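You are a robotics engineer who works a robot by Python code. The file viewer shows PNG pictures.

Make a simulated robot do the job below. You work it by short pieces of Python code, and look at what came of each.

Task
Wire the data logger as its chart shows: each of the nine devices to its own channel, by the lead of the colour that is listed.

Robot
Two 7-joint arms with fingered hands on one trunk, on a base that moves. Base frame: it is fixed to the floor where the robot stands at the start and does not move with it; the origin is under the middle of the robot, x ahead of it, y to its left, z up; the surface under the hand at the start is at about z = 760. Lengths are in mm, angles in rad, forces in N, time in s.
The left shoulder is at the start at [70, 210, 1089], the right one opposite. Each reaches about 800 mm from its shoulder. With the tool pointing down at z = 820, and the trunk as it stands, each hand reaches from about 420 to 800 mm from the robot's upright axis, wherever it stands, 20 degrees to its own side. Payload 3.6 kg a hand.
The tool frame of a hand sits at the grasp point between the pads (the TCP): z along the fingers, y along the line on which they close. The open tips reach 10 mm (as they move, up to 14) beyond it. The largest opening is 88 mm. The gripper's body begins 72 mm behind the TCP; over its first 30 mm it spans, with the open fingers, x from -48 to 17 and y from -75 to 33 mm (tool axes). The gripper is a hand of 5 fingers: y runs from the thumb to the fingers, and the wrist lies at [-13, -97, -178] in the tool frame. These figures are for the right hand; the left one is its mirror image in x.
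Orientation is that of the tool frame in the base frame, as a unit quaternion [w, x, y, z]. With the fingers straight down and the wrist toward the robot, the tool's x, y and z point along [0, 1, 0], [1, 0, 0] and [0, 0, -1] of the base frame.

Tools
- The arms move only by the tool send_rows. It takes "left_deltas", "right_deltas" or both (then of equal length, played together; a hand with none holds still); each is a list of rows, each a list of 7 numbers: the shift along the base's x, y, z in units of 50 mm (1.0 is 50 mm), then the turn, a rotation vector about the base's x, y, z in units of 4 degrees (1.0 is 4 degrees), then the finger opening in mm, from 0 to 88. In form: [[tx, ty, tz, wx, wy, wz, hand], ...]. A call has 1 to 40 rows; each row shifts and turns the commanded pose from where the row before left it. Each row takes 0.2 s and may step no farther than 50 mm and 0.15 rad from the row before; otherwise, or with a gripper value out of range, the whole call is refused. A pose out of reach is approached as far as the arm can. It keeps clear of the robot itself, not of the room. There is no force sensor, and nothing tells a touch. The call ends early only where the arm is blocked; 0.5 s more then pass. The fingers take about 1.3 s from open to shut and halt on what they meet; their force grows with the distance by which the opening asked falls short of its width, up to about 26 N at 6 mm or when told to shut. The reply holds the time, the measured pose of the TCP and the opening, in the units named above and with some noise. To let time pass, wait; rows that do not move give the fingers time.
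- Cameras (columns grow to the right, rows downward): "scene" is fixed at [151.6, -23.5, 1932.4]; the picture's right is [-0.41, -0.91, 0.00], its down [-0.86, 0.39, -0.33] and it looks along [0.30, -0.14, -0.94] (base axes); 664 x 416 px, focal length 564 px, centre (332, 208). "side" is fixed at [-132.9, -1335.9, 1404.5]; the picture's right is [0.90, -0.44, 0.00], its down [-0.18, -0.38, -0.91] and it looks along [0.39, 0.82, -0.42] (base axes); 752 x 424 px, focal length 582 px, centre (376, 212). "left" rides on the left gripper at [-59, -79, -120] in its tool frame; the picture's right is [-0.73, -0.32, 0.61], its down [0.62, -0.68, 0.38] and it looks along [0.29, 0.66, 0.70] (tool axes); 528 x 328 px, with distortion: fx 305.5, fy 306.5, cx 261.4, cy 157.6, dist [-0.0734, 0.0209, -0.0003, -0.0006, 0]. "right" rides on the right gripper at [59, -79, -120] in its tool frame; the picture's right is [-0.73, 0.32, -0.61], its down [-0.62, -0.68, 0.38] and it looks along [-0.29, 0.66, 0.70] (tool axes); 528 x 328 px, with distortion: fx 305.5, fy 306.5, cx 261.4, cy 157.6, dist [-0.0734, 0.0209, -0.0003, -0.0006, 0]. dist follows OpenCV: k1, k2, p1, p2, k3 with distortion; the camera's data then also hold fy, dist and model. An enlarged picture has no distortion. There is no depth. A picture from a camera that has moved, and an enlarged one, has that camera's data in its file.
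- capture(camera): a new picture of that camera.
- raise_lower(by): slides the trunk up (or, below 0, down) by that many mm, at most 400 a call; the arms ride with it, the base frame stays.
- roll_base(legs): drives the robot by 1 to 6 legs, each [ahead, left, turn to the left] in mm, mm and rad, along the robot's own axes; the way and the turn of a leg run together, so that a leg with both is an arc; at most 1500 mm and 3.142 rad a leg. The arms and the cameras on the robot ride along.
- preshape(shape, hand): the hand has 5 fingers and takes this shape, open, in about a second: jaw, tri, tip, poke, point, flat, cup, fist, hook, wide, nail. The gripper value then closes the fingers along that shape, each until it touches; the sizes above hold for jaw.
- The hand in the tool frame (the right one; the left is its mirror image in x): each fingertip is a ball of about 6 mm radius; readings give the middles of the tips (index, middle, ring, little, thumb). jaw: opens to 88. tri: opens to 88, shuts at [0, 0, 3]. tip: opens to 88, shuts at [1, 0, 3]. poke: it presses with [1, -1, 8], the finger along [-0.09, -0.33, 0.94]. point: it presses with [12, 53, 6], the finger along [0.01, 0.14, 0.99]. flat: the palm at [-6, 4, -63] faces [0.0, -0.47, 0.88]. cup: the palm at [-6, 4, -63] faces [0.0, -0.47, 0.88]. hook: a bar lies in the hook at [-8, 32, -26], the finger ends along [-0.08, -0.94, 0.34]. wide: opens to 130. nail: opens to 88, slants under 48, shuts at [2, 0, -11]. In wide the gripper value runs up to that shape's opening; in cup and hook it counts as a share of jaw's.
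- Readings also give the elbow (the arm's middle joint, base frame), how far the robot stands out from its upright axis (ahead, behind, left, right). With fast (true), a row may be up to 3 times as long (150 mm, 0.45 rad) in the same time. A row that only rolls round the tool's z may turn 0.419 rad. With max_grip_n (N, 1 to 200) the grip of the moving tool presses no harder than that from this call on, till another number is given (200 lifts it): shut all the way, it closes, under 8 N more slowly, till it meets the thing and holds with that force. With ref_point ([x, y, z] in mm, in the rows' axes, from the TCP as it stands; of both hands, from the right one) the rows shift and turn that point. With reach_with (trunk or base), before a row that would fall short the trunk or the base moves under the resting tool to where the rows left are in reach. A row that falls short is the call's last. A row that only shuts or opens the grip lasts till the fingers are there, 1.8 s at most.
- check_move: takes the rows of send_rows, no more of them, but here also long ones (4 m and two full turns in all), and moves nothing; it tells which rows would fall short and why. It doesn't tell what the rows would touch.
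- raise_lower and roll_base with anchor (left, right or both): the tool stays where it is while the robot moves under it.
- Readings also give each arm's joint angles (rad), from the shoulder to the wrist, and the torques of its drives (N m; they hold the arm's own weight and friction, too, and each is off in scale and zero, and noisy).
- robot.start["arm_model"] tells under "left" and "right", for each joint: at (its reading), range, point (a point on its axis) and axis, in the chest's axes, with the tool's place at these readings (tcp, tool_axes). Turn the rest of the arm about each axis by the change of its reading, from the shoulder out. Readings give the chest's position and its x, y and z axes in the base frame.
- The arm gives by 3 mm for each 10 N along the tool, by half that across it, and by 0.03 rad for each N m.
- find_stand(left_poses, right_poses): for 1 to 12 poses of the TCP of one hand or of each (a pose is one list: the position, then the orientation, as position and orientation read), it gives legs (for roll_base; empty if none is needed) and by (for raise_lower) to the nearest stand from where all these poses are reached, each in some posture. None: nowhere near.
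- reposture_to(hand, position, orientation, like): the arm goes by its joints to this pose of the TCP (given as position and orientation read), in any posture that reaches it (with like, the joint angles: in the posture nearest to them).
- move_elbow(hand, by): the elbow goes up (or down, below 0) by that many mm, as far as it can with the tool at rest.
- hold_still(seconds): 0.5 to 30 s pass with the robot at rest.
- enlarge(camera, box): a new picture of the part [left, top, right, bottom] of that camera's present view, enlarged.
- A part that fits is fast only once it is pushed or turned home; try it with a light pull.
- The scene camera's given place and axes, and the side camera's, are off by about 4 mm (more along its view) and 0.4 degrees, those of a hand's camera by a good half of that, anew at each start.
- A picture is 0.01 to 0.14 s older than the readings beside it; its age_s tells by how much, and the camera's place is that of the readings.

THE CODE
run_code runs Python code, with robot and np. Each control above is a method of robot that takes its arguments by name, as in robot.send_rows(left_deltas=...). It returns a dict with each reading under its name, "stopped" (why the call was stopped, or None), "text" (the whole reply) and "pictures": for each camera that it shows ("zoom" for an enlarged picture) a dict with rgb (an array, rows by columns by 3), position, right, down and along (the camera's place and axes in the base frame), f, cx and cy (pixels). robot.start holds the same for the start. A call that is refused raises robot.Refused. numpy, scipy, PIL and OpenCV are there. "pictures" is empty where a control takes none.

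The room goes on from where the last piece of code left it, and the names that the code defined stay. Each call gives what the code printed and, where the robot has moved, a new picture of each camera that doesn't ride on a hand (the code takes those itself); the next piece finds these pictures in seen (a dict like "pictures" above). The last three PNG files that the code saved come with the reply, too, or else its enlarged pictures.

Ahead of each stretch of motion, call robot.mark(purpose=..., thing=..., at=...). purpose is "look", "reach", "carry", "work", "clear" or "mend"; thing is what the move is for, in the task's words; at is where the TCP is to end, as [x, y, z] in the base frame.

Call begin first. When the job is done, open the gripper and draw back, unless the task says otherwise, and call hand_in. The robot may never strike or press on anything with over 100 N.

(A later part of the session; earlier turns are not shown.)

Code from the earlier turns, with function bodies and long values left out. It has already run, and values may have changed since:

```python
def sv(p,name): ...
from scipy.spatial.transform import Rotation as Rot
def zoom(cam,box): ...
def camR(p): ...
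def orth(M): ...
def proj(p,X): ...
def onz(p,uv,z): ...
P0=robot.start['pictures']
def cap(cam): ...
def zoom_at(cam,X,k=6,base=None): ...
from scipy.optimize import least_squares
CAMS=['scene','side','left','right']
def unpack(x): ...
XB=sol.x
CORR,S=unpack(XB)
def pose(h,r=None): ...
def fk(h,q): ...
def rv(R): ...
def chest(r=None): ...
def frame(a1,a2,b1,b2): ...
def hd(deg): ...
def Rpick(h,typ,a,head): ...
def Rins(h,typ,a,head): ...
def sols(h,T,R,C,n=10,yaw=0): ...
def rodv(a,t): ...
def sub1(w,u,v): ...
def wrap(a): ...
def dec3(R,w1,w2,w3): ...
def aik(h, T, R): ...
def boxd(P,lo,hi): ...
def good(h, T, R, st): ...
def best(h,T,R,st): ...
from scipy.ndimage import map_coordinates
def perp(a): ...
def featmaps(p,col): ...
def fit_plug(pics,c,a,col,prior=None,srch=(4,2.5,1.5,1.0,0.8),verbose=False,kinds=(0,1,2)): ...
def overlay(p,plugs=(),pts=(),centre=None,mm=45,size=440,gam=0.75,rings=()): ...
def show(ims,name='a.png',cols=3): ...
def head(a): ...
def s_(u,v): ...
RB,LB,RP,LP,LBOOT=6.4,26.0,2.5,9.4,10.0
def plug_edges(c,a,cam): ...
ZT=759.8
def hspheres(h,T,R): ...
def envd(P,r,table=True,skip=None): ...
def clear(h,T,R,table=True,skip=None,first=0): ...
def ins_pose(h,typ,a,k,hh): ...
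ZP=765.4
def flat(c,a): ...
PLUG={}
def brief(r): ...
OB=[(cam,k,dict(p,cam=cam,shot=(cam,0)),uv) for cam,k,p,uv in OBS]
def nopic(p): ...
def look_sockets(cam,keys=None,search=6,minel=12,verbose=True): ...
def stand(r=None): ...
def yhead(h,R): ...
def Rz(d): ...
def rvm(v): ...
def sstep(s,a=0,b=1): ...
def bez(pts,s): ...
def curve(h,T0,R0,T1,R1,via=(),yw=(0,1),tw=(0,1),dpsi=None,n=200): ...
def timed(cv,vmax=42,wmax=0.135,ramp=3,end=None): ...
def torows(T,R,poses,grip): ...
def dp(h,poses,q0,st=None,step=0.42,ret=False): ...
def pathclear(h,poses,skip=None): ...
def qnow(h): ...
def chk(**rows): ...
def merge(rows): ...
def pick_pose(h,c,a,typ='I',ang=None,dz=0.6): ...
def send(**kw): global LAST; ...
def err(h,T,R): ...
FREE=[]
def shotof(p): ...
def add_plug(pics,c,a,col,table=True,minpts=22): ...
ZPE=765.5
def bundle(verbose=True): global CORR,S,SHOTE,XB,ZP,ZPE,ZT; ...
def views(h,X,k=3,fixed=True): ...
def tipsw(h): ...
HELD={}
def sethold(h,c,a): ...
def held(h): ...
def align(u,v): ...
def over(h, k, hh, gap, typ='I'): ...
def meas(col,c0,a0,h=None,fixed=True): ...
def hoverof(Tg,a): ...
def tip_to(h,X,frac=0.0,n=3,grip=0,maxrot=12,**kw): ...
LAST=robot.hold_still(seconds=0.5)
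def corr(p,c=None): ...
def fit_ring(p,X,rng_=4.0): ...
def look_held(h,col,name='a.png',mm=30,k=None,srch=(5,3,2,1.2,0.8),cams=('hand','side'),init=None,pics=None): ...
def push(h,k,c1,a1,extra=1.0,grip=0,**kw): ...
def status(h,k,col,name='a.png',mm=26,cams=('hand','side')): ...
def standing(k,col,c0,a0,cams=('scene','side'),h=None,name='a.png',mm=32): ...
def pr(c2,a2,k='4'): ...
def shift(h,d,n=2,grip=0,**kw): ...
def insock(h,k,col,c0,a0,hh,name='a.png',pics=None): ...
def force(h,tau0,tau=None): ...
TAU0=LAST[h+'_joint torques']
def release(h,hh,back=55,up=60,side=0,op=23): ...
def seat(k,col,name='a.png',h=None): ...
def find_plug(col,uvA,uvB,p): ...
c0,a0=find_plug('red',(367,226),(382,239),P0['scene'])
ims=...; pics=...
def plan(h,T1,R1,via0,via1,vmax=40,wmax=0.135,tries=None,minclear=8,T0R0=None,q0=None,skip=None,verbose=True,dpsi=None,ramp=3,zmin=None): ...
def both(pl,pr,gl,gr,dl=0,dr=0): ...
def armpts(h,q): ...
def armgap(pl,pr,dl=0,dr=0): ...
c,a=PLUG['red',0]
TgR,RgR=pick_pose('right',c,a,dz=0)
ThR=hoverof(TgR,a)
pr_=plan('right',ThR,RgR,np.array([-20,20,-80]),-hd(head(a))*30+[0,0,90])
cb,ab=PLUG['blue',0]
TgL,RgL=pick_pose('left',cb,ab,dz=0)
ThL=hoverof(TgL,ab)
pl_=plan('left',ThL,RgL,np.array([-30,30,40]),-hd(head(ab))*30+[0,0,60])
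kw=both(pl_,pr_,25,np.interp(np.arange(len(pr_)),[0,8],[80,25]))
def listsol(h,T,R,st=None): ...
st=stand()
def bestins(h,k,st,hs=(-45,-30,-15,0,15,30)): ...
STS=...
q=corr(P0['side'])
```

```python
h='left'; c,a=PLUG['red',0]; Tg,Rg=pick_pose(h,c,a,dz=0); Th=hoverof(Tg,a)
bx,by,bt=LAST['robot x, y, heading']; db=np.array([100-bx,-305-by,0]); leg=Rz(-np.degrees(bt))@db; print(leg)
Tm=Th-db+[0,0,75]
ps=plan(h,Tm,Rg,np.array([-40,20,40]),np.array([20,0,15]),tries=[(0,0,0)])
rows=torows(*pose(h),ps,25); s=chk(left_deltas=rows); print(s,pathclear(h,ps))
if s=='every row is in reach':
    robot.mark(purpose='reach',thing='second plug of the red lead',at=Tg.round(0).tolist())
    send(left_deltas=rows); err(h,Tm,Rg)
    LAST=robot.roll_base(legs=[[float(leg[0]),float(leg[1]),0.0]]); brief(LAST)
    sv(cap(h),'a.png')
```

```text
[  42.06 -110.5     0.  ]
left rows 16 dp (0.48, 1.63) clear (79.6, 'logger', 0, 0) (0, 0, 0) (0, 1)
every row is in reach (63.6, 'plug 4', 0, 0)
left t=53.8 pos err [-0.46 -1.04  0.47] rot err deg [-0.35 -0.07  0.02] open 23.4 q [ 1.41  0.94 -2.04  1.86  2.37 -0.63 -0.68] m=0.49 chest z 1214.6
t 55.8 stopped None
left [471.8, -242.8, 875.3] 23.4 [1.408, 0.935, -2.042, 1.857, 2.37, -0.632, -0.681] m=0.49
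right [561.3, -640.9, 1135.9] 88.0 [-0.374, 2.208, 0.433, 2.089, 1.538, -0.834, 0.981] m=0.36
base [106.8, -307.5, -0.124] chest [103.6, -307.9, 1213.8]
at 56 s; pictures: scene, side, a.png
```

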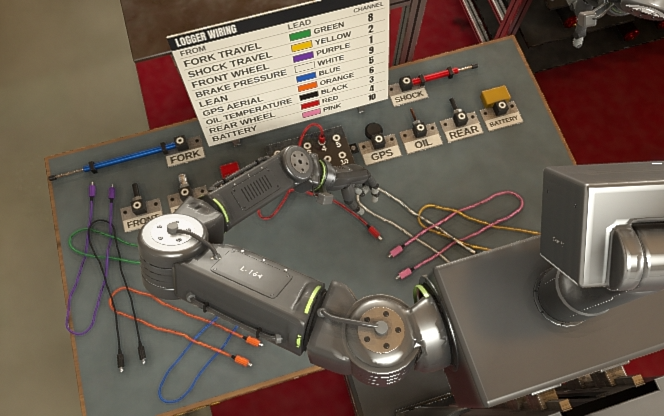

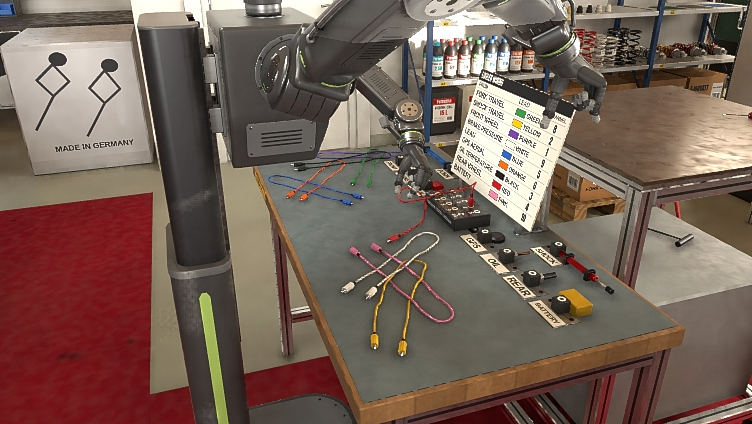

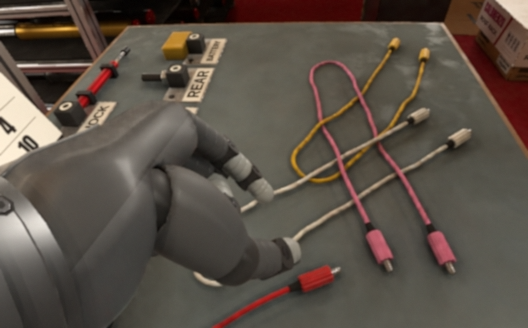

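```python
def look_pick(h,col,c,a,name='a.png',fixed=('scene','side')):
    ph=zoom_at(h,c,3); pf=[zoom_at(cam,c) for cam in fixed]
    cw,aw,i1=fit_plug(pf,c,a,col,prior=flat,srch=(5,3,2,1.2,0.8)) if pf else (c,a,[0])
    v=cw-corr(ph)['position']; v/=np.linalg.norm(v)
    ch,ah,i2=fit_plug([ph],cw,aw,col,prior=lambda c2,a2:[((c2-cw)@v)/0.5,(a2[2]-aw[2])/0.02],srch=(5,3,2,1.2,0.8))
    print('fixed',cw,'%.1f'%head(aw),i1,'moved',cw-c,'| hand cam offset',ch-cw,'%.1f'%head(ah),i2)
    show([overlay(ph,[(ch,ah)],pts=tipsw(h),mm=45,size=400)]+[overlay(p,[(cw,aw)],pts=tipsw(h),mm=45,size=400) for p in pf],name)
    return ch,ah
T0,R0=pose(h)
ps=timed(curve(h,T0,R0,Th,Rg,via=[Th-hd(head(a))*8+[0,0,25]]),vmax=25,ramp=2,end=2)
send(left_deltas=torows(T0,R0,ps,25)); err(h,Th,Rg)
c,a=look_pick(h,'red',c,a)
```

```text
left t=57.2 pos err [-1.76  1.26 -0.93] rot err deg [-0.1  -0.03 -0.3 ] open 23.4 q [ 1.19  0.85 -1.98  1.65  2.42 -0.62 -0.88] m=0.44 chest z 1214.5
fixed [ 438.61 -251.85  767.01] -161.6 [47, 49] moved [-0.04  0.04  0.05] | hand cam offset [-1.08 -0.4   0.24] -162.2 [42]
at 57 s; pictures: scene, side, a.png
```

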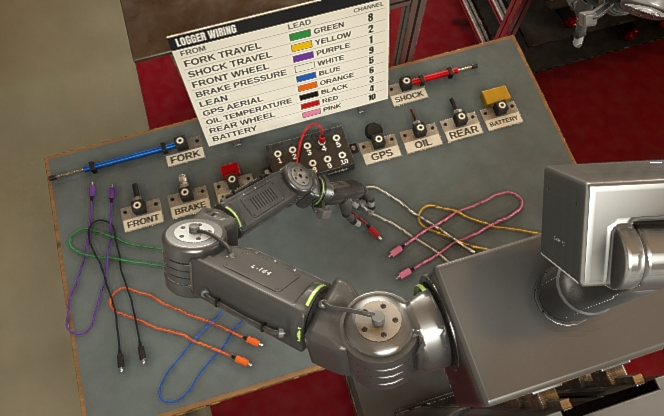

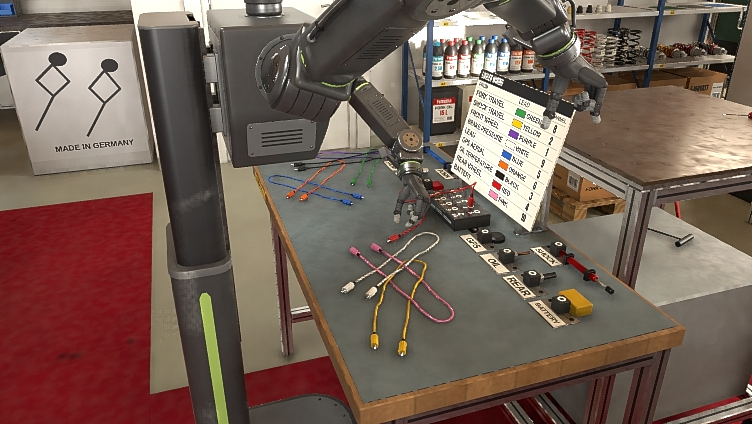

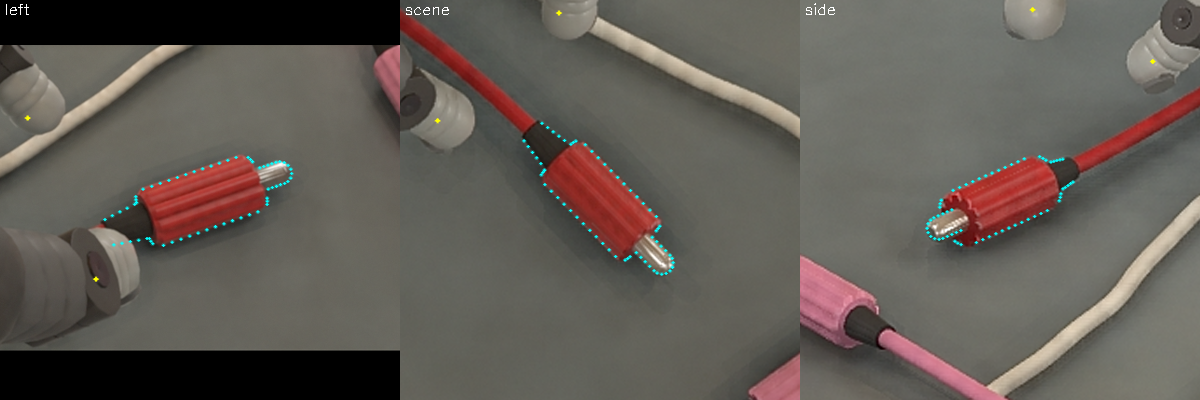

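```python
def outward(h,c,a):
    m=np.mean(tipsw(h),0); T,R=pose(h); d=np.cross(R[:,1],a); d*=np.sign(d@R[:,2]); d/=np.linalg.norm(d)
    print('plug outward of tips %.1f, pinch above front %.1f, tips apart %.1f'%((c-m)@d,LB/2+(c-m)@a,np.linalg.norm(np.subtract(*tipsw(h)))))
def grab(h,col,c,a,typ='I',dz=-2.5,op=24,gn=5,ang=None,name='a.png',cams=('hand','scene','side')):
    Tg,Rg=pick_pose(h,np.r_[c[:2],ZP],a,typ,ang=ang,dz=dz); T0,R0=pose(h)
    ps=timed(curve(h,T0,R0,Tg,Rg,via=[Tg+[0,0,16]-hd(head(a))*4]),vmax=14,ramp=2,end=3.5); tau0=LAST[h+'_joint torques']
    send(**{h+'_deltas':torows(T0,R0,ps,op)}); err(h,Tg,Rg); F=force(h,tau0); m=np.mean(tipsw(h),0); print('F',F,'tips over plug axis %.1f'%(m[2]-ZP))
    if F[2]>-3 and m[2]-ZP>0.8:
        shift(h,[0,0,-(m[2]-ZP)-1.5],n=1,grip=op); print('F',force(h,tau0))
    send(**{h+'_deltas':[[0,0,0,0,0,0,0]]},max_grip_n=gn)
    pics,c1,a1=look_held(h,col,init=(c,a),cams=cams,name=name); outward(h,c1,a1)
    return c1,a1
c1,a1=grab(h,'red',c,a)
```

```text
left t=58.9 pos err [ 1.87 -2.74  1.98] rot err deg [-0.01 -0.12  0.72] open 26.1 q [ 1.1   0.81 -1.98  1.65  2.39 -0.53 -0.89] m=0.48 chest z 1214.6
F [-2.01 -1.93 -7.97] tips over plug axis -0.1
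fit [25, 46, 33] moved [ 2.38 -2.15 -0.02] tilt 90.9 deg
in hand: centre [-1.77 -0.61  5.46] dir [-0.81  0.09  0.57] angle 35.2, y 5.4
plug outward of tips 1.1, pinch above front 15.2, tips apart 29.5
at 60 s; pictures: scene, side, a.png
```

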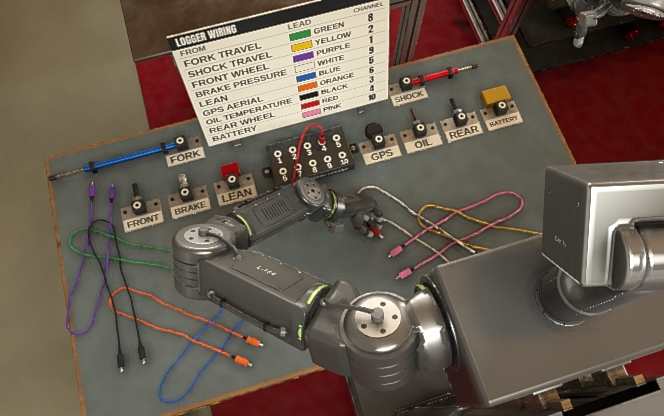

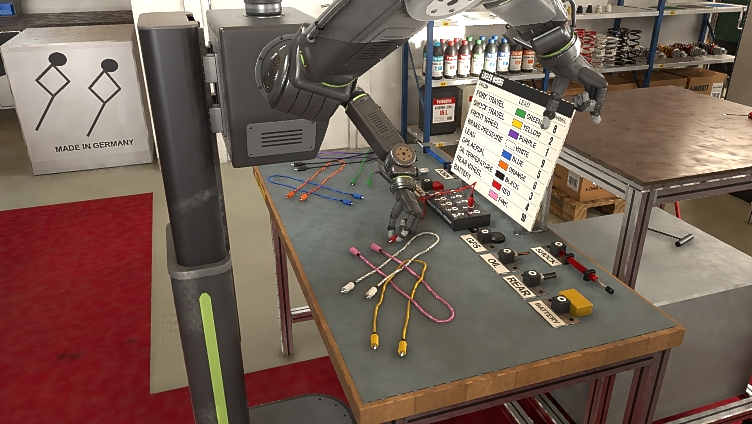

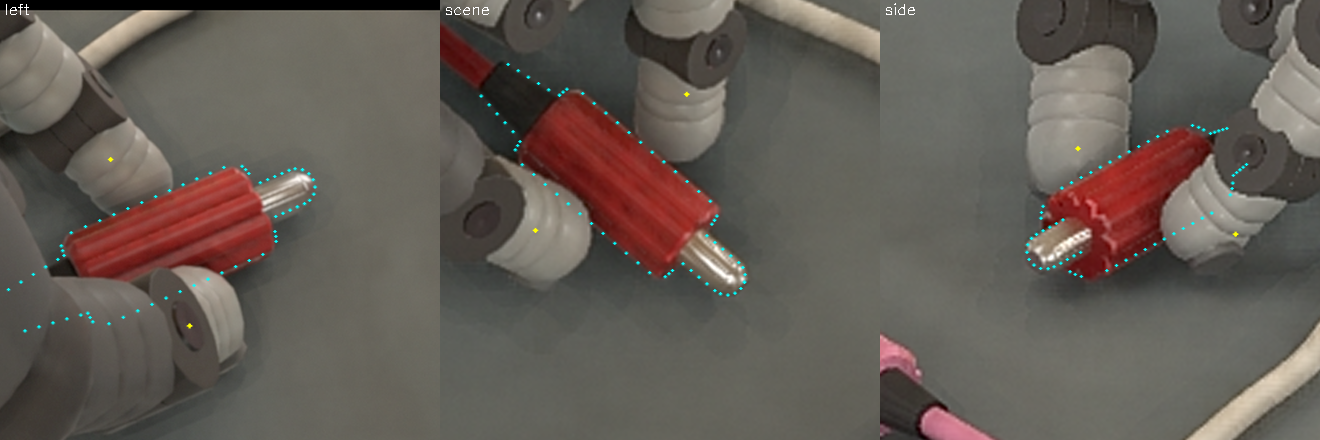

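```python
robot.mark(purpose='carry',thing='red lead to the rear wheel socket',at=(S['rear']+[0,0,18]).round(0).tolist())
T0,R0=pose(h)
send(left_deltas=[[0,0,0.6/50,0,0,0,0],[0,0,0.6/50,0,0,0,0],[0,0,1.0/50,0,0,0,0],[0,0,4/50,0,0,0,0],[0,0,10/50,0,0,0,0],[0,0,12/50,0,0,0,0]]); err(h,T0+[0,0,28.2],R0); print(LAST['left_fingertips'])
pics,c1,a1=look_held(h,'red',cams=('hand','scene','side')); outward(h,c1,a1)
```

```text
left t=61.7 pos err [-2.2  0.8 -2. ] rot err deg [ 0.3  -0.06  0.15] open 8.8 q [ 1.2   0.85 -2.04  1.75  2.38 -0.52 -0.82] m=0.48 chest z 1214.7
[[-1.5, 10.6, 3.5], [7.0, -2.6, -45.6], [20.4, -5.3, -51.8], [31.2, -5.8, -56.1], [0.0, -12.0, 1.5]]
fit [14, 45, 27] moved [ 0.89  1.13 -0.66] tilt 94.4 deg
in hand: centre [-0.41 -1.4   5.29] dir [-0.85 -0.02  0.52] angle 31.5, y -0.9
plug outward of tips 2.6, pinch above front 14.2, tips apart 22.7
at 62 s; pictures: scene, side, a.png
```

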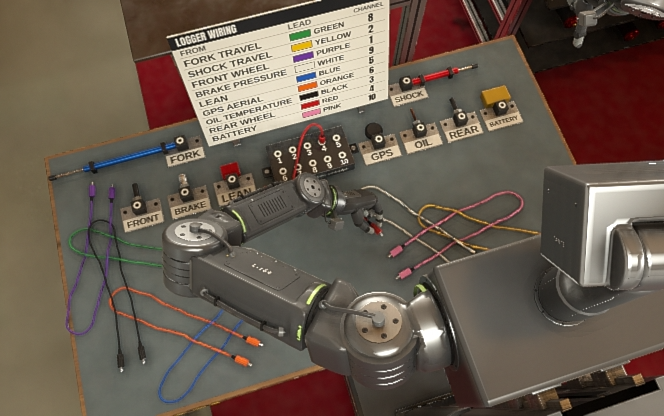

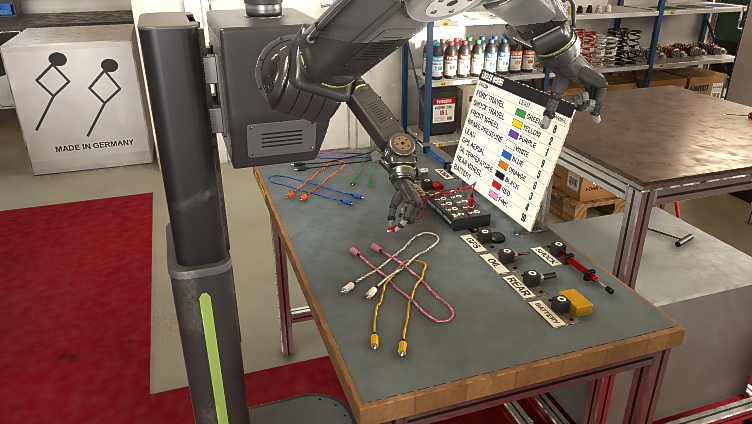

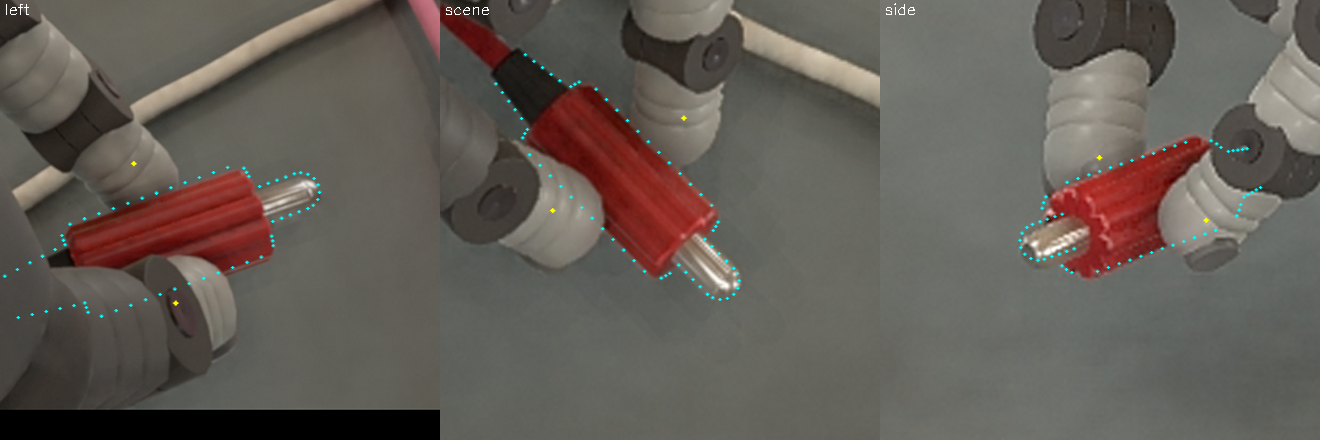

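```python
def carry(h,col,k,hh,gap=12,lift=70,pre=None,typ='I',dang=-3,tries=None,via1=None,vmax=32,go=True,dpsi=None):
    save=HELD[h]; s=np.sign(save[1][0]); ang=np.arctan2(save[1][2],abs(save[1][0]))+np.radians(dang)
    HELD[h]=(save[0],np.array([s*np.cos(ang),save[1][1]*0.5,np.sin(ang)])); Tv,Rv=over(h,k,hh,gap,typ); HELD[h]=save
    ps=plan(h,Tv,Rv,np.array([0,0,lift]) if pre is None else np.array(pre),-hd(hh)*35+[0,0,60] if via1 is None else np.array(via1),vmax=vmax,tries=tries,ramp=3.5,dpsi=dpsi)
    rows=torows(*pose(h),ps,0); s=chk(**{h+'_deltas':rows}); print(s,'end clear',clear(h,Tv-[0,0,gap+LP],Rv))
    if go and s.endswith('every row is in reach'):
        send(**{h+'_deltas':rows}); err(h,Tv,Rv); print(LAST[h+'_fingertips'][0],LAST[h+'_fingertips'][4])
        pics,c1,a1=look_held(h,col,k=k,mm=34); outward(h,c1,a1); return c1,a1
    return ps
c1,a1=carry(h,'red','rear',-30,lift=50,tries=[(0,0,0)])
sv(zoom('side',[380,160,600,310]),'b.png')
```

```text
left rows 18 dp (0.54, 1.73) clear (34.2, 'dev', 0, 15) (0, 0, 0) (0, 1)
every row is in reach end clear (7.5, 'dev', 0)
left t=66.5 pos err [ 2.52  0.89 -2.19] rot err deg [0.42 0.08 0.2 ] open 8.0 q [ 0.96  0.13 -1.71  1.26 -0.28 -0.16  0.12] m=0.53 chest z 1215.0
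[-1.3, 9.5, 3.3] [0.1, -11.8, 2.5]
ring left (array([-0.02, -0.54]), 0.99)
fit [20, 28] moved [ 0.04 -1.55 -0.62] tilt 9.7 deg
in hand: centre [-0.56 -0.07  6.29] dir [-0.92  0.12  0.37] angle 22.1, y 7.0
tip - socket [-1.06 -1.76  9.51] dir [-0.16 -0.05 -0.99]
plug outward of tips 3.2, pinch above front 14.4, tips apart 21.4
at 67 s; pictures: scene, side, a.png, b.png
```

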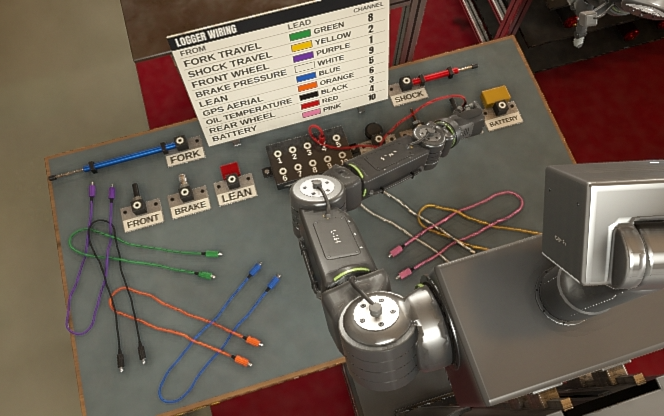

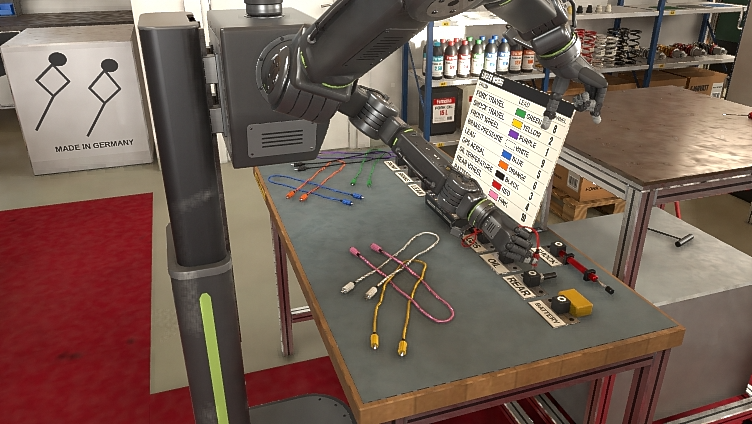

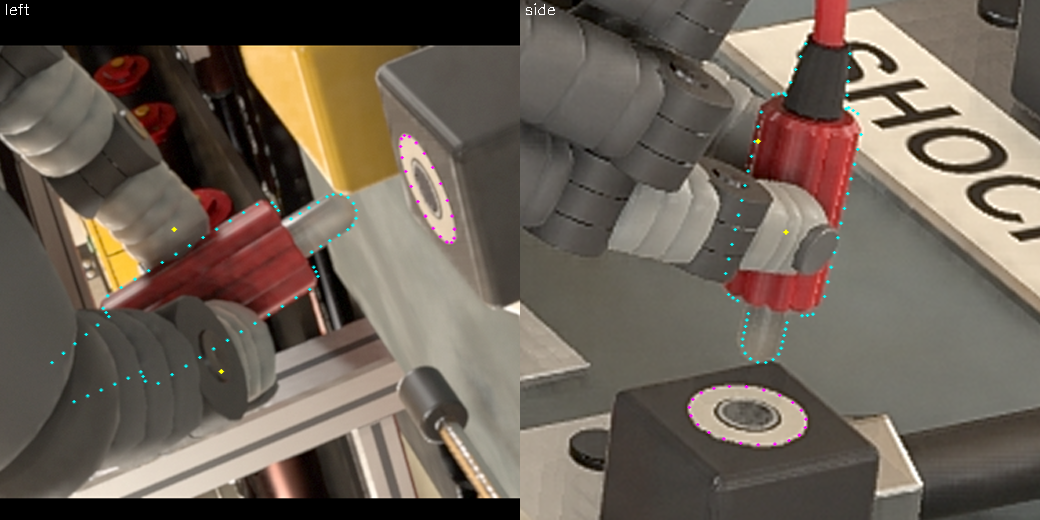

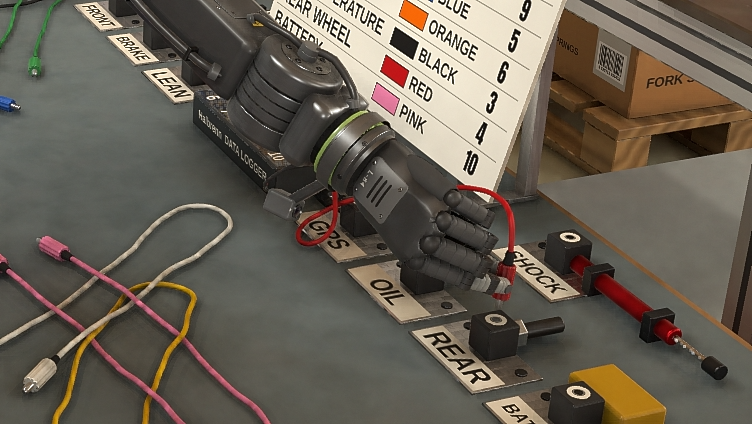

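```python
tip_to(h,S['rear']+[0,0,2.0],frac=0,n=3)
pics,c1,a1=look_held(h,'red',k='rear',mm=26); outward(h,c1,a1)
```

```text
left t=67.5 pos err [-0.56 -0.36  1.01] rot err deg [0. 0. 0.] open 8.0 q [ 0.94  0.12 -1.69  1.24 -0.3  -0.14  0.12] m=0.53 chest z 1215.0
[-1.3, 9.5, 3.3] [0.1, -11.8, 2.5] [16.39, -1.7, 4.97, 2.09, -0.2, 0.0, -0.05]
ring left (array([ 1.26, -3.06]), 0.97)
fit [26, 42] moved [0.47 0.22 0.27] tilt 9.3 deg
in hand: centre [-0.18 -0.5   6.43] dir [-0.92  0.11  0.37] angle 21.8, y 6.1
tip - socket [-0.02  0.25  3.25] dir [-0.16 -0.03 -0.99]
plug outward of tips 3.4, pinch above front 14.0, tips apart 21.4
at 68 s; pictures: scene, side, a.png
```

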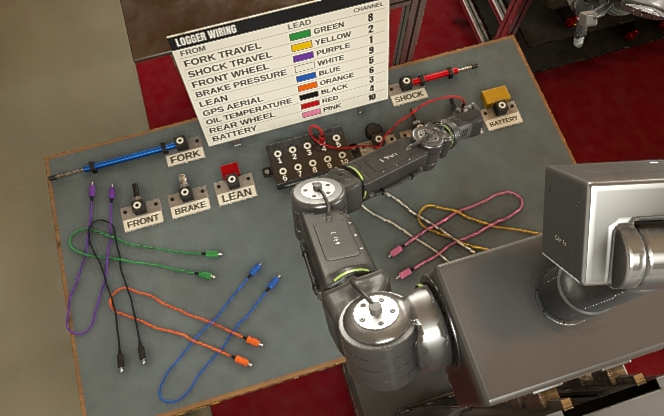

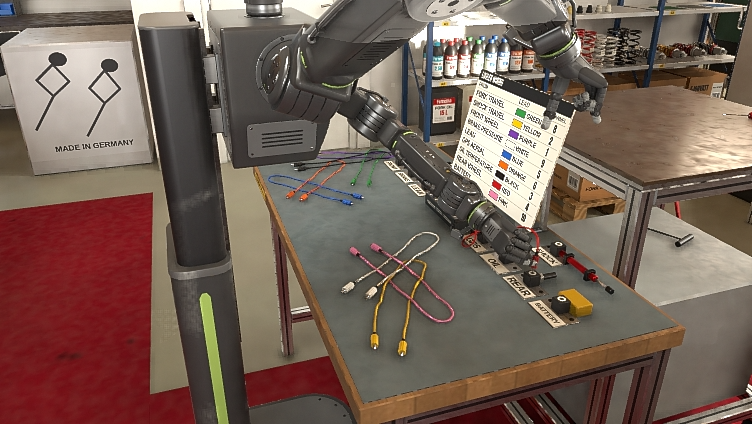

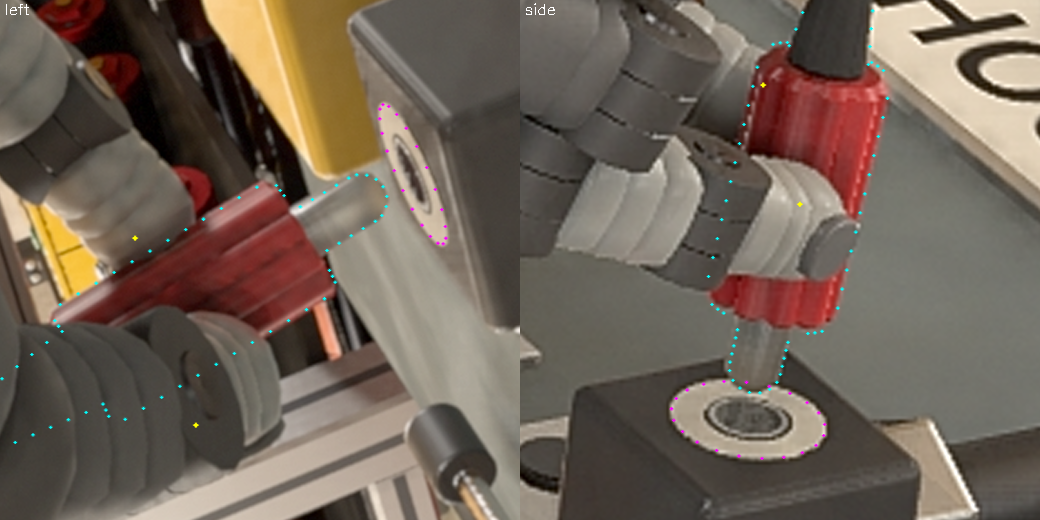

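```python
T,R=pose(h)
for i in range(3):
    p=zoom_at(h,S['rear']+[0,0,10],3); print(R.T@(p['position']-T),np.round(R.T@p['along'],4),np.round(R.T@p['right'],4),p['age_s'],p['f'],p['cx'],p['cy'],fit_ring(p,S['rear']))
p=pics[0]; print(R.T@(p['position']-T),np.round(R.T@p['along'],4),p['f'],p['cx'],p['cy'])
t,Rr,P,W=fk(h,qnow(h)); C,CR=chest(); print('fk-reading',C+CR@t-T,np.degrees(rv(CR@Rr@R.T)))
ims=[overlay(dict(p,dpos=np.zeros(3)),[],pts=tipsw(h),centre=c1,mm=26,size=520,rings=[S['rear']]) for p in pics]; show(ims)
```

```text
[ -61.66  -78.46 -122.41] [0.29 0.66 0.7 ] [-0.73 -0.32  0.61] 0.024 899.6 139.6 17.4 (array([ 1.3 , -3.02]), 0.97)
[ -61.66  -78.46 -122.41] [0.29 0.66 0.7 ] [-0.73 -0.32  0.61] 0.024 899.6 139.6 17.4 (array([ 1.3 , -3.02]), 0.97)
[ -61.66  -78.46 -122.41] [0.29 0.66 0.7 ] [-0.73 -0.32  0.61] 0.024 899.6 139.6 17.4 (array([ 1.3 , -3.02]), 0.97)
[ -61.66  -78.46 -122.41] [0.29 0.66 0.7 ] 900.0 174.3 -7.2
fk-reading [-1.55  0.74 -1.92] [-0.2  -0.11  0.03]
at 68 s; pictures: a.png
```

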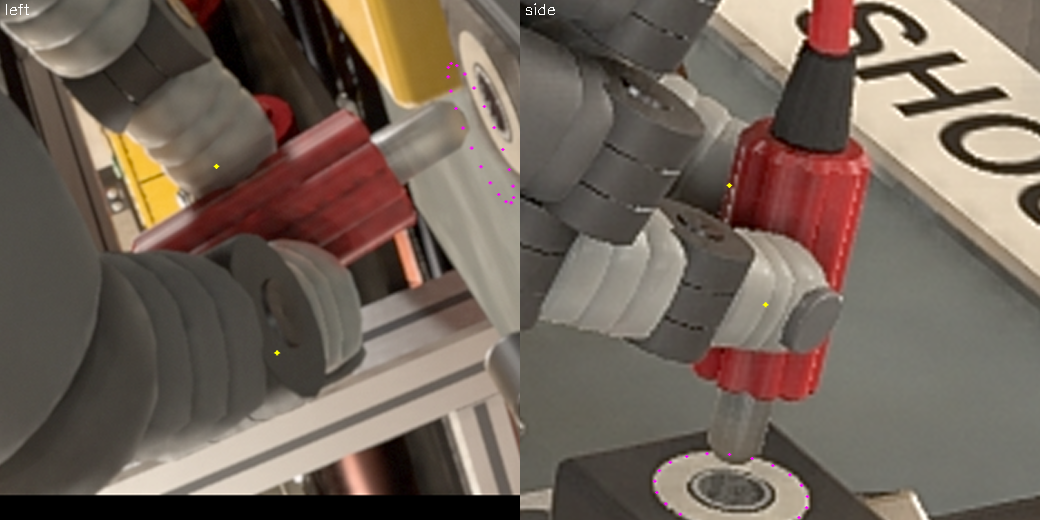

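```python
MR={'right':orth(np.array([[-0.7262,0.3222,-0.6074],[-0.6229,-0.6822,0.3829],[-0.291,0.6565,0.696]])),'left':orth(np.array([[-0.7262,-0.3222,0.6074],[0.6229,-0.6822,0.3829],[0.291,0.6565,0.696]]))}
MP={'right':np.array([59,-79,-120.]),'left':np.array([-59,-79,-120.])}
def fixpose(p,T=None):
    cam=p['cam']
    if cam in MR:
        Rt=orth(camR(p)).T@MR[cam]; p['given']=p.get('given',p['position']); p['position']=(pose(cam)[0] if T is None else np.array(T))+Rt@MP[cam]; p['tcp']=True
    return p
def zoom(cam,box):
    r=robot.enlarge(camera=cam,box=[float(b) for b in box]); p=r['pictures']['zoom']; p['cam']=cam; return fixpose(p)
def cap(cam):
    r=robot.capture(camera=cam); p=r['pictures'][cam]; p['cam']=cam; return fixpose(p)
allp=[o[2] for o in OB]+[o[1] for f in FREE for o in f['obs']]
print(sorted({p['shot'] for p in allp}))
KN={('left',0):robot.start['left_position'],('right',0):robot.start['right_position'],('left',5.8):[579.0,-152.1,1181.8],('right',5.8):[535.9,-524.3,1133.4]}
for p in allp:
    if p['shot'] in KN: fixpose(p,KN[p['shot']])
import inspect
SHOTSIG=lambda s: 0.6 if any(p.get('tcp') for p in [o[2] for o in OB]+[o[1] for f in FREE for o in f['obs']] if p['shot']==s) else 1.6
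def bundle(verbose=True):
    global CORR,S,XB,ZP,ZT,ZPE,SHOTE
    allo=[(cam,p,uv,k) for cam,k,p,uv in OB]+[(cam,p,uv,i) for i,f in enumerate(FREE) for cam,p,uv in f['obs']]
    shots=sorted({p['shot'] for cam,p,uv,k in allo if cam in('left','right')}); n0=47; SK=list(S); N=len(allo)
    ss=np.array([[SHOTSIG(s)]*3+[1.5]*3 for s in shots])
    ci=np.array([CAMS.index(o[0]) for o in allo]); si=np.array([shots.index(o[1]['shot']) if o[0] in('left','right') else -1 for o in allo])
    Pn=np.array([o[1]['position'] for o in allo]); Rn=np.array([orth(camR(o[1])) for o in allo])
    dc=np.array([[(o[2][0]-o[1]['cx'])/o[1]['f'],(o[2][1]-o[1]['cy'])/o[1]['f'],1] for o in allo]); dc/=np.linalg.norm(dc,axis=1)[:,None]
    pi=np.array([SK.index(o[3]) if isinstance(o[3],str) else len(SK)+o[3] for o in allo]); tab=np.array([f['table'] for f in FREE],bool); nf=len(FREE)
    sig=np.where(pi<len(SK),0.2,0.3)
    def res(x,ret=False):
        C,Sx=unpack(x); so=x[n0:n0+3]; zp=x[n0+3]; E=np.vstack([x[n0+4:].reshape(-1,6)*[1,1,1,1e-3,1e-3,1e-3],np.zeros(6)])
        c=np.array([C[k] for k in CAMS])[ci]+E[si]
        o=Pn+np.einsum('nji,nj->ni',Rn,c[:,:3]); d=np.einsum('nji,nj->ni',Rn,Rot.from_rotvec(c[:,3:]).apply(dc))
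        M=np.eye(3)-d[:,:,None]*d[:,None,:]; X=np.array([Sx[k] for k in SK]); rz=[]
        if nf:
            A=np.zeros((len(SK)+nf,3,3)); b=np.zeros((len(SK)+nf,3)); np.add.at(A,pi,M); np.add.at(b,pi,np.einsum('nij,nj->ni',M,o)); A=A[len(SK):]; b=b[len(SK):]
            A[tab,2,2]+=0.5; b[tab,2]+=0.5*zp; Xf=np.linalg.solve(A,b[...,None])[...,0]; X=np.vstack([X,Xf]); rz=(Xf[tab,2]-zp)/0.42
        r=(np.einsum('nij,nj->ni',M,X[pi]-o)/sig[:,None]).ravel()
        if ret: return r.reshape(-1,3)*sig[:,None]
        r=np.r_[r,rz]; r=[np.sign(r)*np.sqrt(4*np.log1p(r*r/4))]
        for i,cn in enumerate(CAMS):
            k=1 if i<2 else 0.6
            r+=[x[6*i:6*i+3]/(np.array([2.5,2.5,5])*k),x[6*i+3:6*i+6]/(4.5*k)]
        r+=[so,[(zp-766.4)/3],(x[n0+4:].reshape(-1,6)/ss).ravel()]
        return np.concatenate(r)
    x0=np.r_[XB[:n0],0,0,0,ZPE,np.zeros(6*len(shots))]; so=least_squares(res,x0,max_nfev=25); XB=so.x; old=S
    CORR,S=unpack(XB); cov=np.linalg.inv(so.jac.T@so.jac); ZPE=ZP=XB[n0+3]; ZT=ZP-6.4; SHOTE=dict(zip(shots,XB[n0+4:].reshape(-1,6)))
    if verbose:
        e=np.linalg.norm(res(XB,True),axis=1)
        print('res mean %.2f max %.2f'%(e.mean(),e.max()),'S1',S['1'],'+-',np.sqrt(np.diag(cov))[24:27],'shift',S['1']-old['1'],'ZP %.2f'%ZP)
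        if verbose>1:
            for cn in CAMS: print(' ',cn,CORR[cn][:3],np.degrees(CORR[cn][3:]))
            for s in shots: print('   ',s,SHOTE[s])
def add_ring(h,k,p=None):
    p=p or zoom_at(h,S[k],3); p.pop('dpos',None); rr=fit_ring(p,S[k])
    if rr[1]>0.5:
        uv=proj(corr(p),S[k]); pp=nopic(p); pp.pop('dpos',None); pp['shot']=shotof(p); OB.append((h,k,pp,uv))
    return rr
print(add_ring('left','rear'),add_ring('left','batt')); look_sockets('right',search=6)
bundle(2)
pics,c1,a1=look_held(h,'red',k='rear',mm=26,init=(c1,a1)); outward(h,c1,a1)
```

```text
[('left', 0), ('left', 5.8), ('left', 9.8), ('left', 34.0), ('right', 0), ('right', 5.8), ('scene', 0), ('side', 0)]
(array([ 0.58, -0.34]), 0.99) (array([ 0.74, -0.38]), 0.93)
right [('batt', [-1.6, 0.1]), ('shock', [-1.4, 0.1])]
res mean 0.05 max 0.18 S1 [ 683.74 -128.64  794.38] +- [0.63 0.77 0.86] shift [ 0.67  0.16 -0.65] ZP 766.78
  scene [-2.36 -0.17 -3.14] [ 0.06  0.05 -0.23]
  side [ 0.08 -0.49  3.65] [-0.05  0.1   0.27]
  left [ 0.08 -2.07 -4.64] [ 0.06 -0.04 -0.05]
  right [-1.48  1.55 -2.91] [-0.03 -0.21  0.17]
    ('left', 0) [ 0.28 -0.1   0.04 -0.23  0.66 -0.08]
    ('left', 5.8) [-0.35 -0.2  -0.27  0.57 -0.8  -0.19]
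    ('left', 9.8) [-0.77 -0.02  0.4  -0.04 -0.05  0.11]
    ('left', 34.0) [ 0.89 -0.12  0.48  0.07  0.18  0.01]
    ('left', 67.5) [ 0.06 -0.02 -0.07 -0.05 -0.21 -0.15]
    ('right', 0) [-0.28  0.63  0.16 -0.85 -1.22  0.12]
    ('right', 5.8) [ 0.15  0.06 -0.64 -0.52 -0.2   0.32]
    ('right', 67.5) [-0.1  -0.45  0.36  1.22  0.28  0.46]
ring left (array([-0.06,  0.02]), 0.98)
fit [24, 44] moved [ 0.38  0.29 -0.78] tilt 9.4 deg
in hand: centre [-0.78 -0.94  6.97] dir [-0.92  0.11  0.37] angle 21.9, y 6.3
tip - socket [0.01 0.18 3.19] dir [-0.16 -0.04 -0.99]
plug outward of tips 3.7, pinch above front 14.7, tips apart 21.4
at 68 s; pictures: a.png
```

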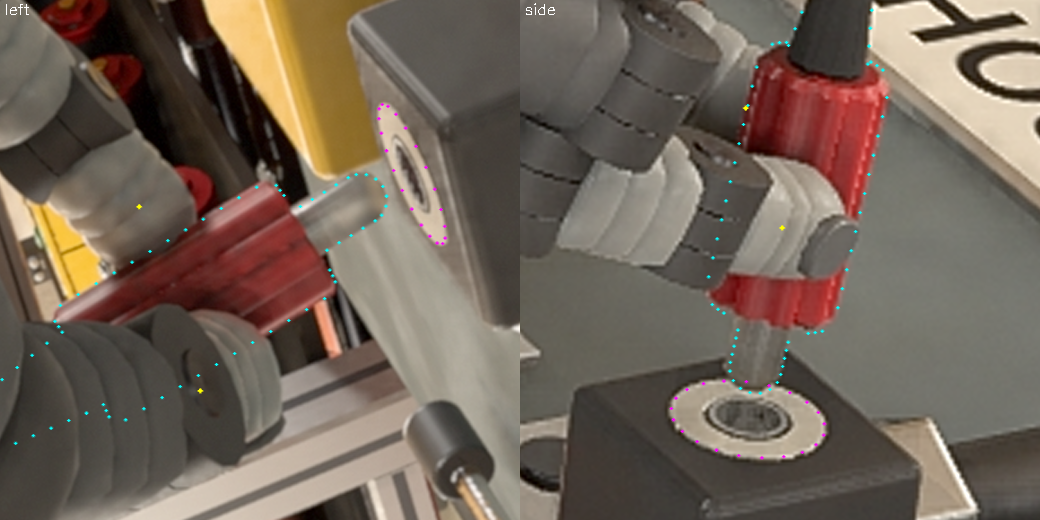

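```python
def enter(h,k,col,c1,a1,hh,press=6.0,straight=0.4,name='a.png'):
    global TAU0
    T0,R0=pose(h); TAU0=LAST[h+'_joint torques']; tip=c1+a1*(LB/2+LP); e=S[k]-tip; ec=S[k]-c1; ex=e[:2]*(1-straight)+ec[:2]*straight
    ds=[np.r_[e[:2]*0.8,min(0,(e[2]+1)*0.5)],np.r_[e[:2],min(e[2]+0.5,-1)],np.r_[e[:2],e[2]-2.5],np.r_[ex,e[2]-press]]
    robot.mark(purpose='work',thing='%s plug into socket %s'%(col,k),at=(S[k]+[0,0,18]).round(0).tolist())
    send(**{h+'_deltas':torows(T0,R0,[(T0+d,R0) for d in ds],0)}); err(h,T0+ds[-1],R0); print('F',force(h,TAU0))
    return insock(h,k,col,np.r_[S[k][:2]-(a1[:2]*22*(1-straight)),S[k][2]+19.5],a1,hh,name=name)
c1,a1=enter(h,'rear','red',c1,a1,-30)
```

```text
left t=68.9 pos err [-0.07 -2.28  2.69] rot err deg [-0.15  0.04  0.04] open 9.5 q [ 0.91  0.11 -1.67  1.21 -0.32 -0.13  0.1 ] m=0.51 chest z 1215.1
F [ 0.15 -2.27 -5.1 ]
ring (array([-1.5 , -0.14]), 0.81) [25, 46] gap 6.4 lean (d,left) deg [5.8 4.7] | pinch above front 13.6, plug outward of tips 2.8 | tips-socket (d,left,z) [-0.47 -0.22 20.32]
at 69 s; pictures: scene, side, a.png
```

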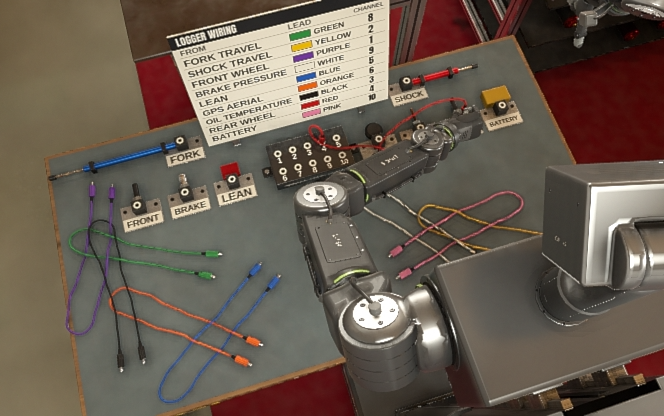

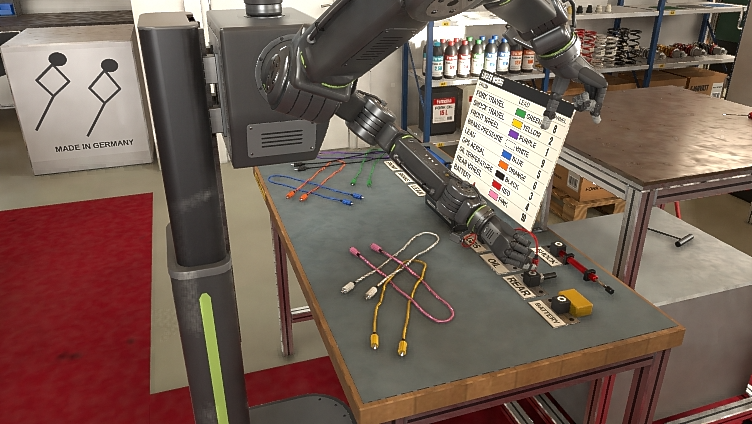

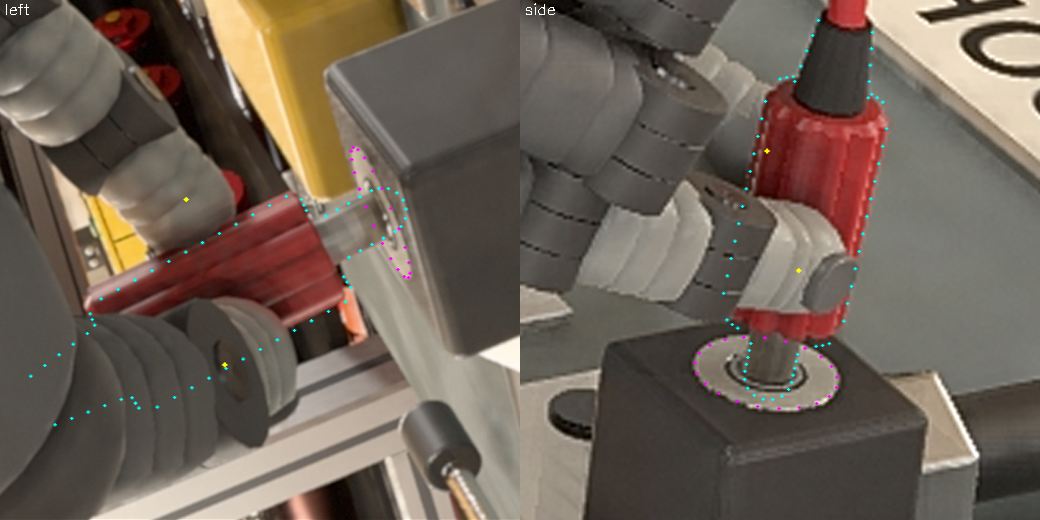

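```python
INS={}
def insock(h,k,col,c0,a0,hh,name='a.png',pics=None,cams=('side',)):
    X=S[k]+[0,0,14]; pics=pics or [zoom_at(h,X,3)]+[zoom_at(cm,X) for cm in cams]
    rr=fit_ring(pics[0],S[k],3.0); dh=pics[0].get('dpos',np.zeros(3))
    def pr(c2,a2):
        t=c2+a2*((S[k][2]-1-c2[2])/a2[2]); return list((t-S[k])[:2]/0.5)+list(a2[:2]/0.3)
    c1,a1,info=fit_plug(pics,c0,a0,col,prior=pr,srch=(4,3,2,1.2,0.8)); m=np.mean(tipsw(h),0)+dh; F=c1+a1*LB/2
    G=c1+a1*((m-c1)@a1); d=hd(hh); y=np.cross([0,0,1],d); INS.update(m=m,G=G,gap=F[2]-S[k][2],c=c1,a=a1,out=(G-m)@d,pics=pics)
    print('ring',rr,info,'gap %.1f'%(F[2]-S[k][2]),'lean (d,left) deg',np.degrees([-a1@d,-a1@y]).round(1),'| pinch above front %.1f, plug outward of tips %.1f'%((F-G)@a1,(G-m)@d),'| tips-socket (d,left,z)',np.array([(m-S[k])@d,(m-S[k])@y,(m-S[k])[2]]))
    show([overlay(p,[(c1,a1)],pts=[t+dh for t in tipsw(h)],centre=X,mm=28,rings=[S[k]],size=480) for p in pics],name); return c1,a1
def reseat(h,k,col,hh,lead=1.0,op=19,height=25.0,unload=1.5,**kw):
    c,a=INS['c'],INS['a']; P=c+a*((S[k][2]+height-c[2])/a[2]); d=P+hd(hh)*lead-INS['m']+[0,0,unload]; T0,R0=pose(h)
    ds=[np.array([0,0,unload*0.6]),np.array([0,0,unload]),d*0.5+[0,0,unload*0.5],d]
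    send(**{h+'_deltas':torows(T0,R0,[(T0+x,R0) for x in ds],op)}); err(h,T0+d,R0); print(LAST[h+'_fingertips'][0],LAST[h+'_fingertips'][4])
    return insock(h,k,col,c,a,hh,**kw)
c1,a1=reseat(h,'rear','red',-30)
```

```text
Traceback (most recent call last):
  File "code62", line 17, in <module>
    c1,a1=reseat(h,'rear','red',-30)
          ~~~~~~^^^^^^^^^^^^^^^^^^^^
  File "code62", line 13, in reseat
    c,a=INS['c'],INS['a']; P=c+a*((S[k][2]+height-c[2])/a[2]); d=P+hd(hh)*lead-INS['m']+[0,0,unload]; T0,R0=pose(h)
        ~~~^^^^^
KeyError: 'c'
at 69 s; pictures: none, as the robot has not moved
```

```python
c1,a1=insock(h,'rear','red',c1,a1,-30)
c1,a1=reseat(h,'rear','red',-30)
```

```text
ring (array([-1.5 , -0.14]), 0.81) [23, 46] gap 6.4 lean (d,left) deg [5.9 4.6] | pinch above front 13.6, plug outward of tips 2.8 | tips-socket (d,left,z) [-0.47 -0.22 20.32]
left t=71.0 pos err [ 0.21  1.58 -1.88] rot err deg [ 0.15 -0.04 -0.04] open 16.0 q [ 0.94  0.11 -1.68  1.21 -0.3  -0.12  0.11] m=0.51 chest z 1215.0
[0.1, 13.8, 4.3] [0.9, -15.8, 2.3]
ring (array([-0.78,  0.22]), 0.85) [15, 40] gap 8.5 lean (d,left) deg [12.9  1.4] | pinch above front 16.5, plug outward of tips 2.9 | tips-socket (d,left,z) [ 3.76  3.28 25.17]
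at 71 s; pictures: scene, side, a.png
```

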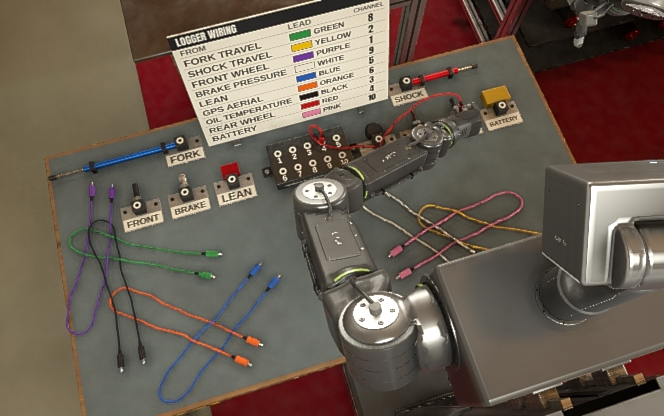

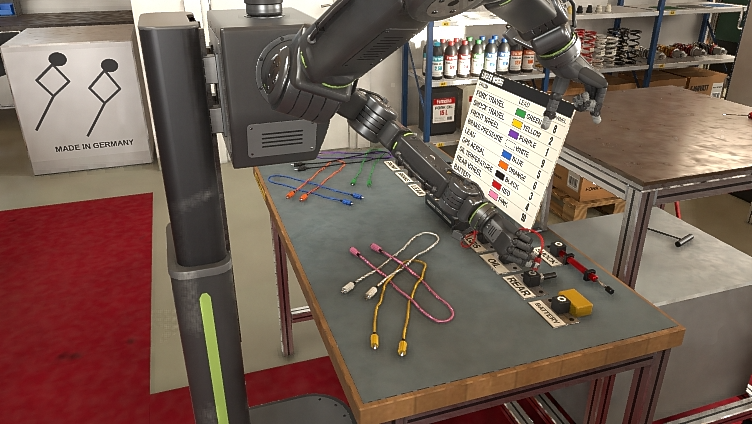

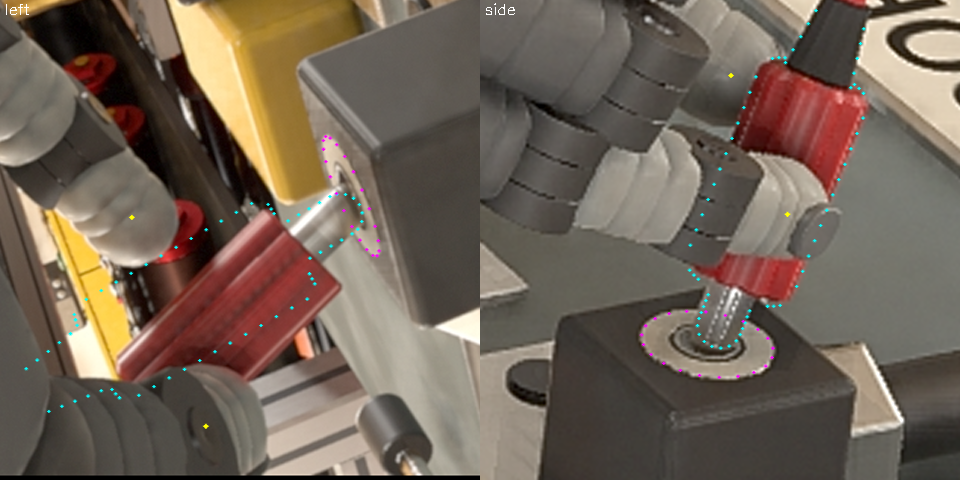

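```python
def insock_search(h,k,col,hh,pics=None,name='a.png',cams=('side',)):
    X=S[k]+[0,0,14]; pics=pics or [zoom_at(h,X,3)]+[zoom_at(cm,X) for cm in cams]; fit_ring(pics[0],S[k],3.0); best_=None
    qs=[corr(p) for p in pics]
    for lx in np.arange(-30,31,3.):
        for ly in np.arange(-30,31,3.):
            a=-np.array([np.tan(np.radians(lx)),np.tan(np.radians(ly)),1]); a/=np.linalg.norm(a)
            for dep in (2.0,3.5):
                c=S[k]-[0,0,1]-a*(LB/2+LP-dep+1); sc=0
                for p,q in zip(pics,qs):
                    fb,fl=featmaps(p,col); P,N,K=plug_edges(c,a,q['position']); P=P[K==0]; N=N[K==0]
                    A=proj(q,P-N*0.9); B=proj(q,P+N*0.9)
                    sc+=np.clip(map_coordinates(fb,[A[:,1],A[:,0]],order=1)-map_coordinates(fb,[B[:,1],B[:,0]],order=1),-0.2,0.5).sum()
                if best_ is None or sc>best_[0]: best_=(sc,c,a)
    return insock(h,k,col,best_[1],best_[2],hh,name=name,pics=pics)
c1,a1=insock_search(h,'rear','red',-30,cams=('side','scene'))
```

```text
ring (array([-0.78,  0.22]), 0.85) [28, 44, 22] gap 7.0 lean (d,left) deg [17.4 14.4] | pinch above front 17.1, plug outward of tips 4.4 | tips-socket (d,left,z) [ 3.76  3.28 25.17]
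at 71 s; pictures: a.png
```

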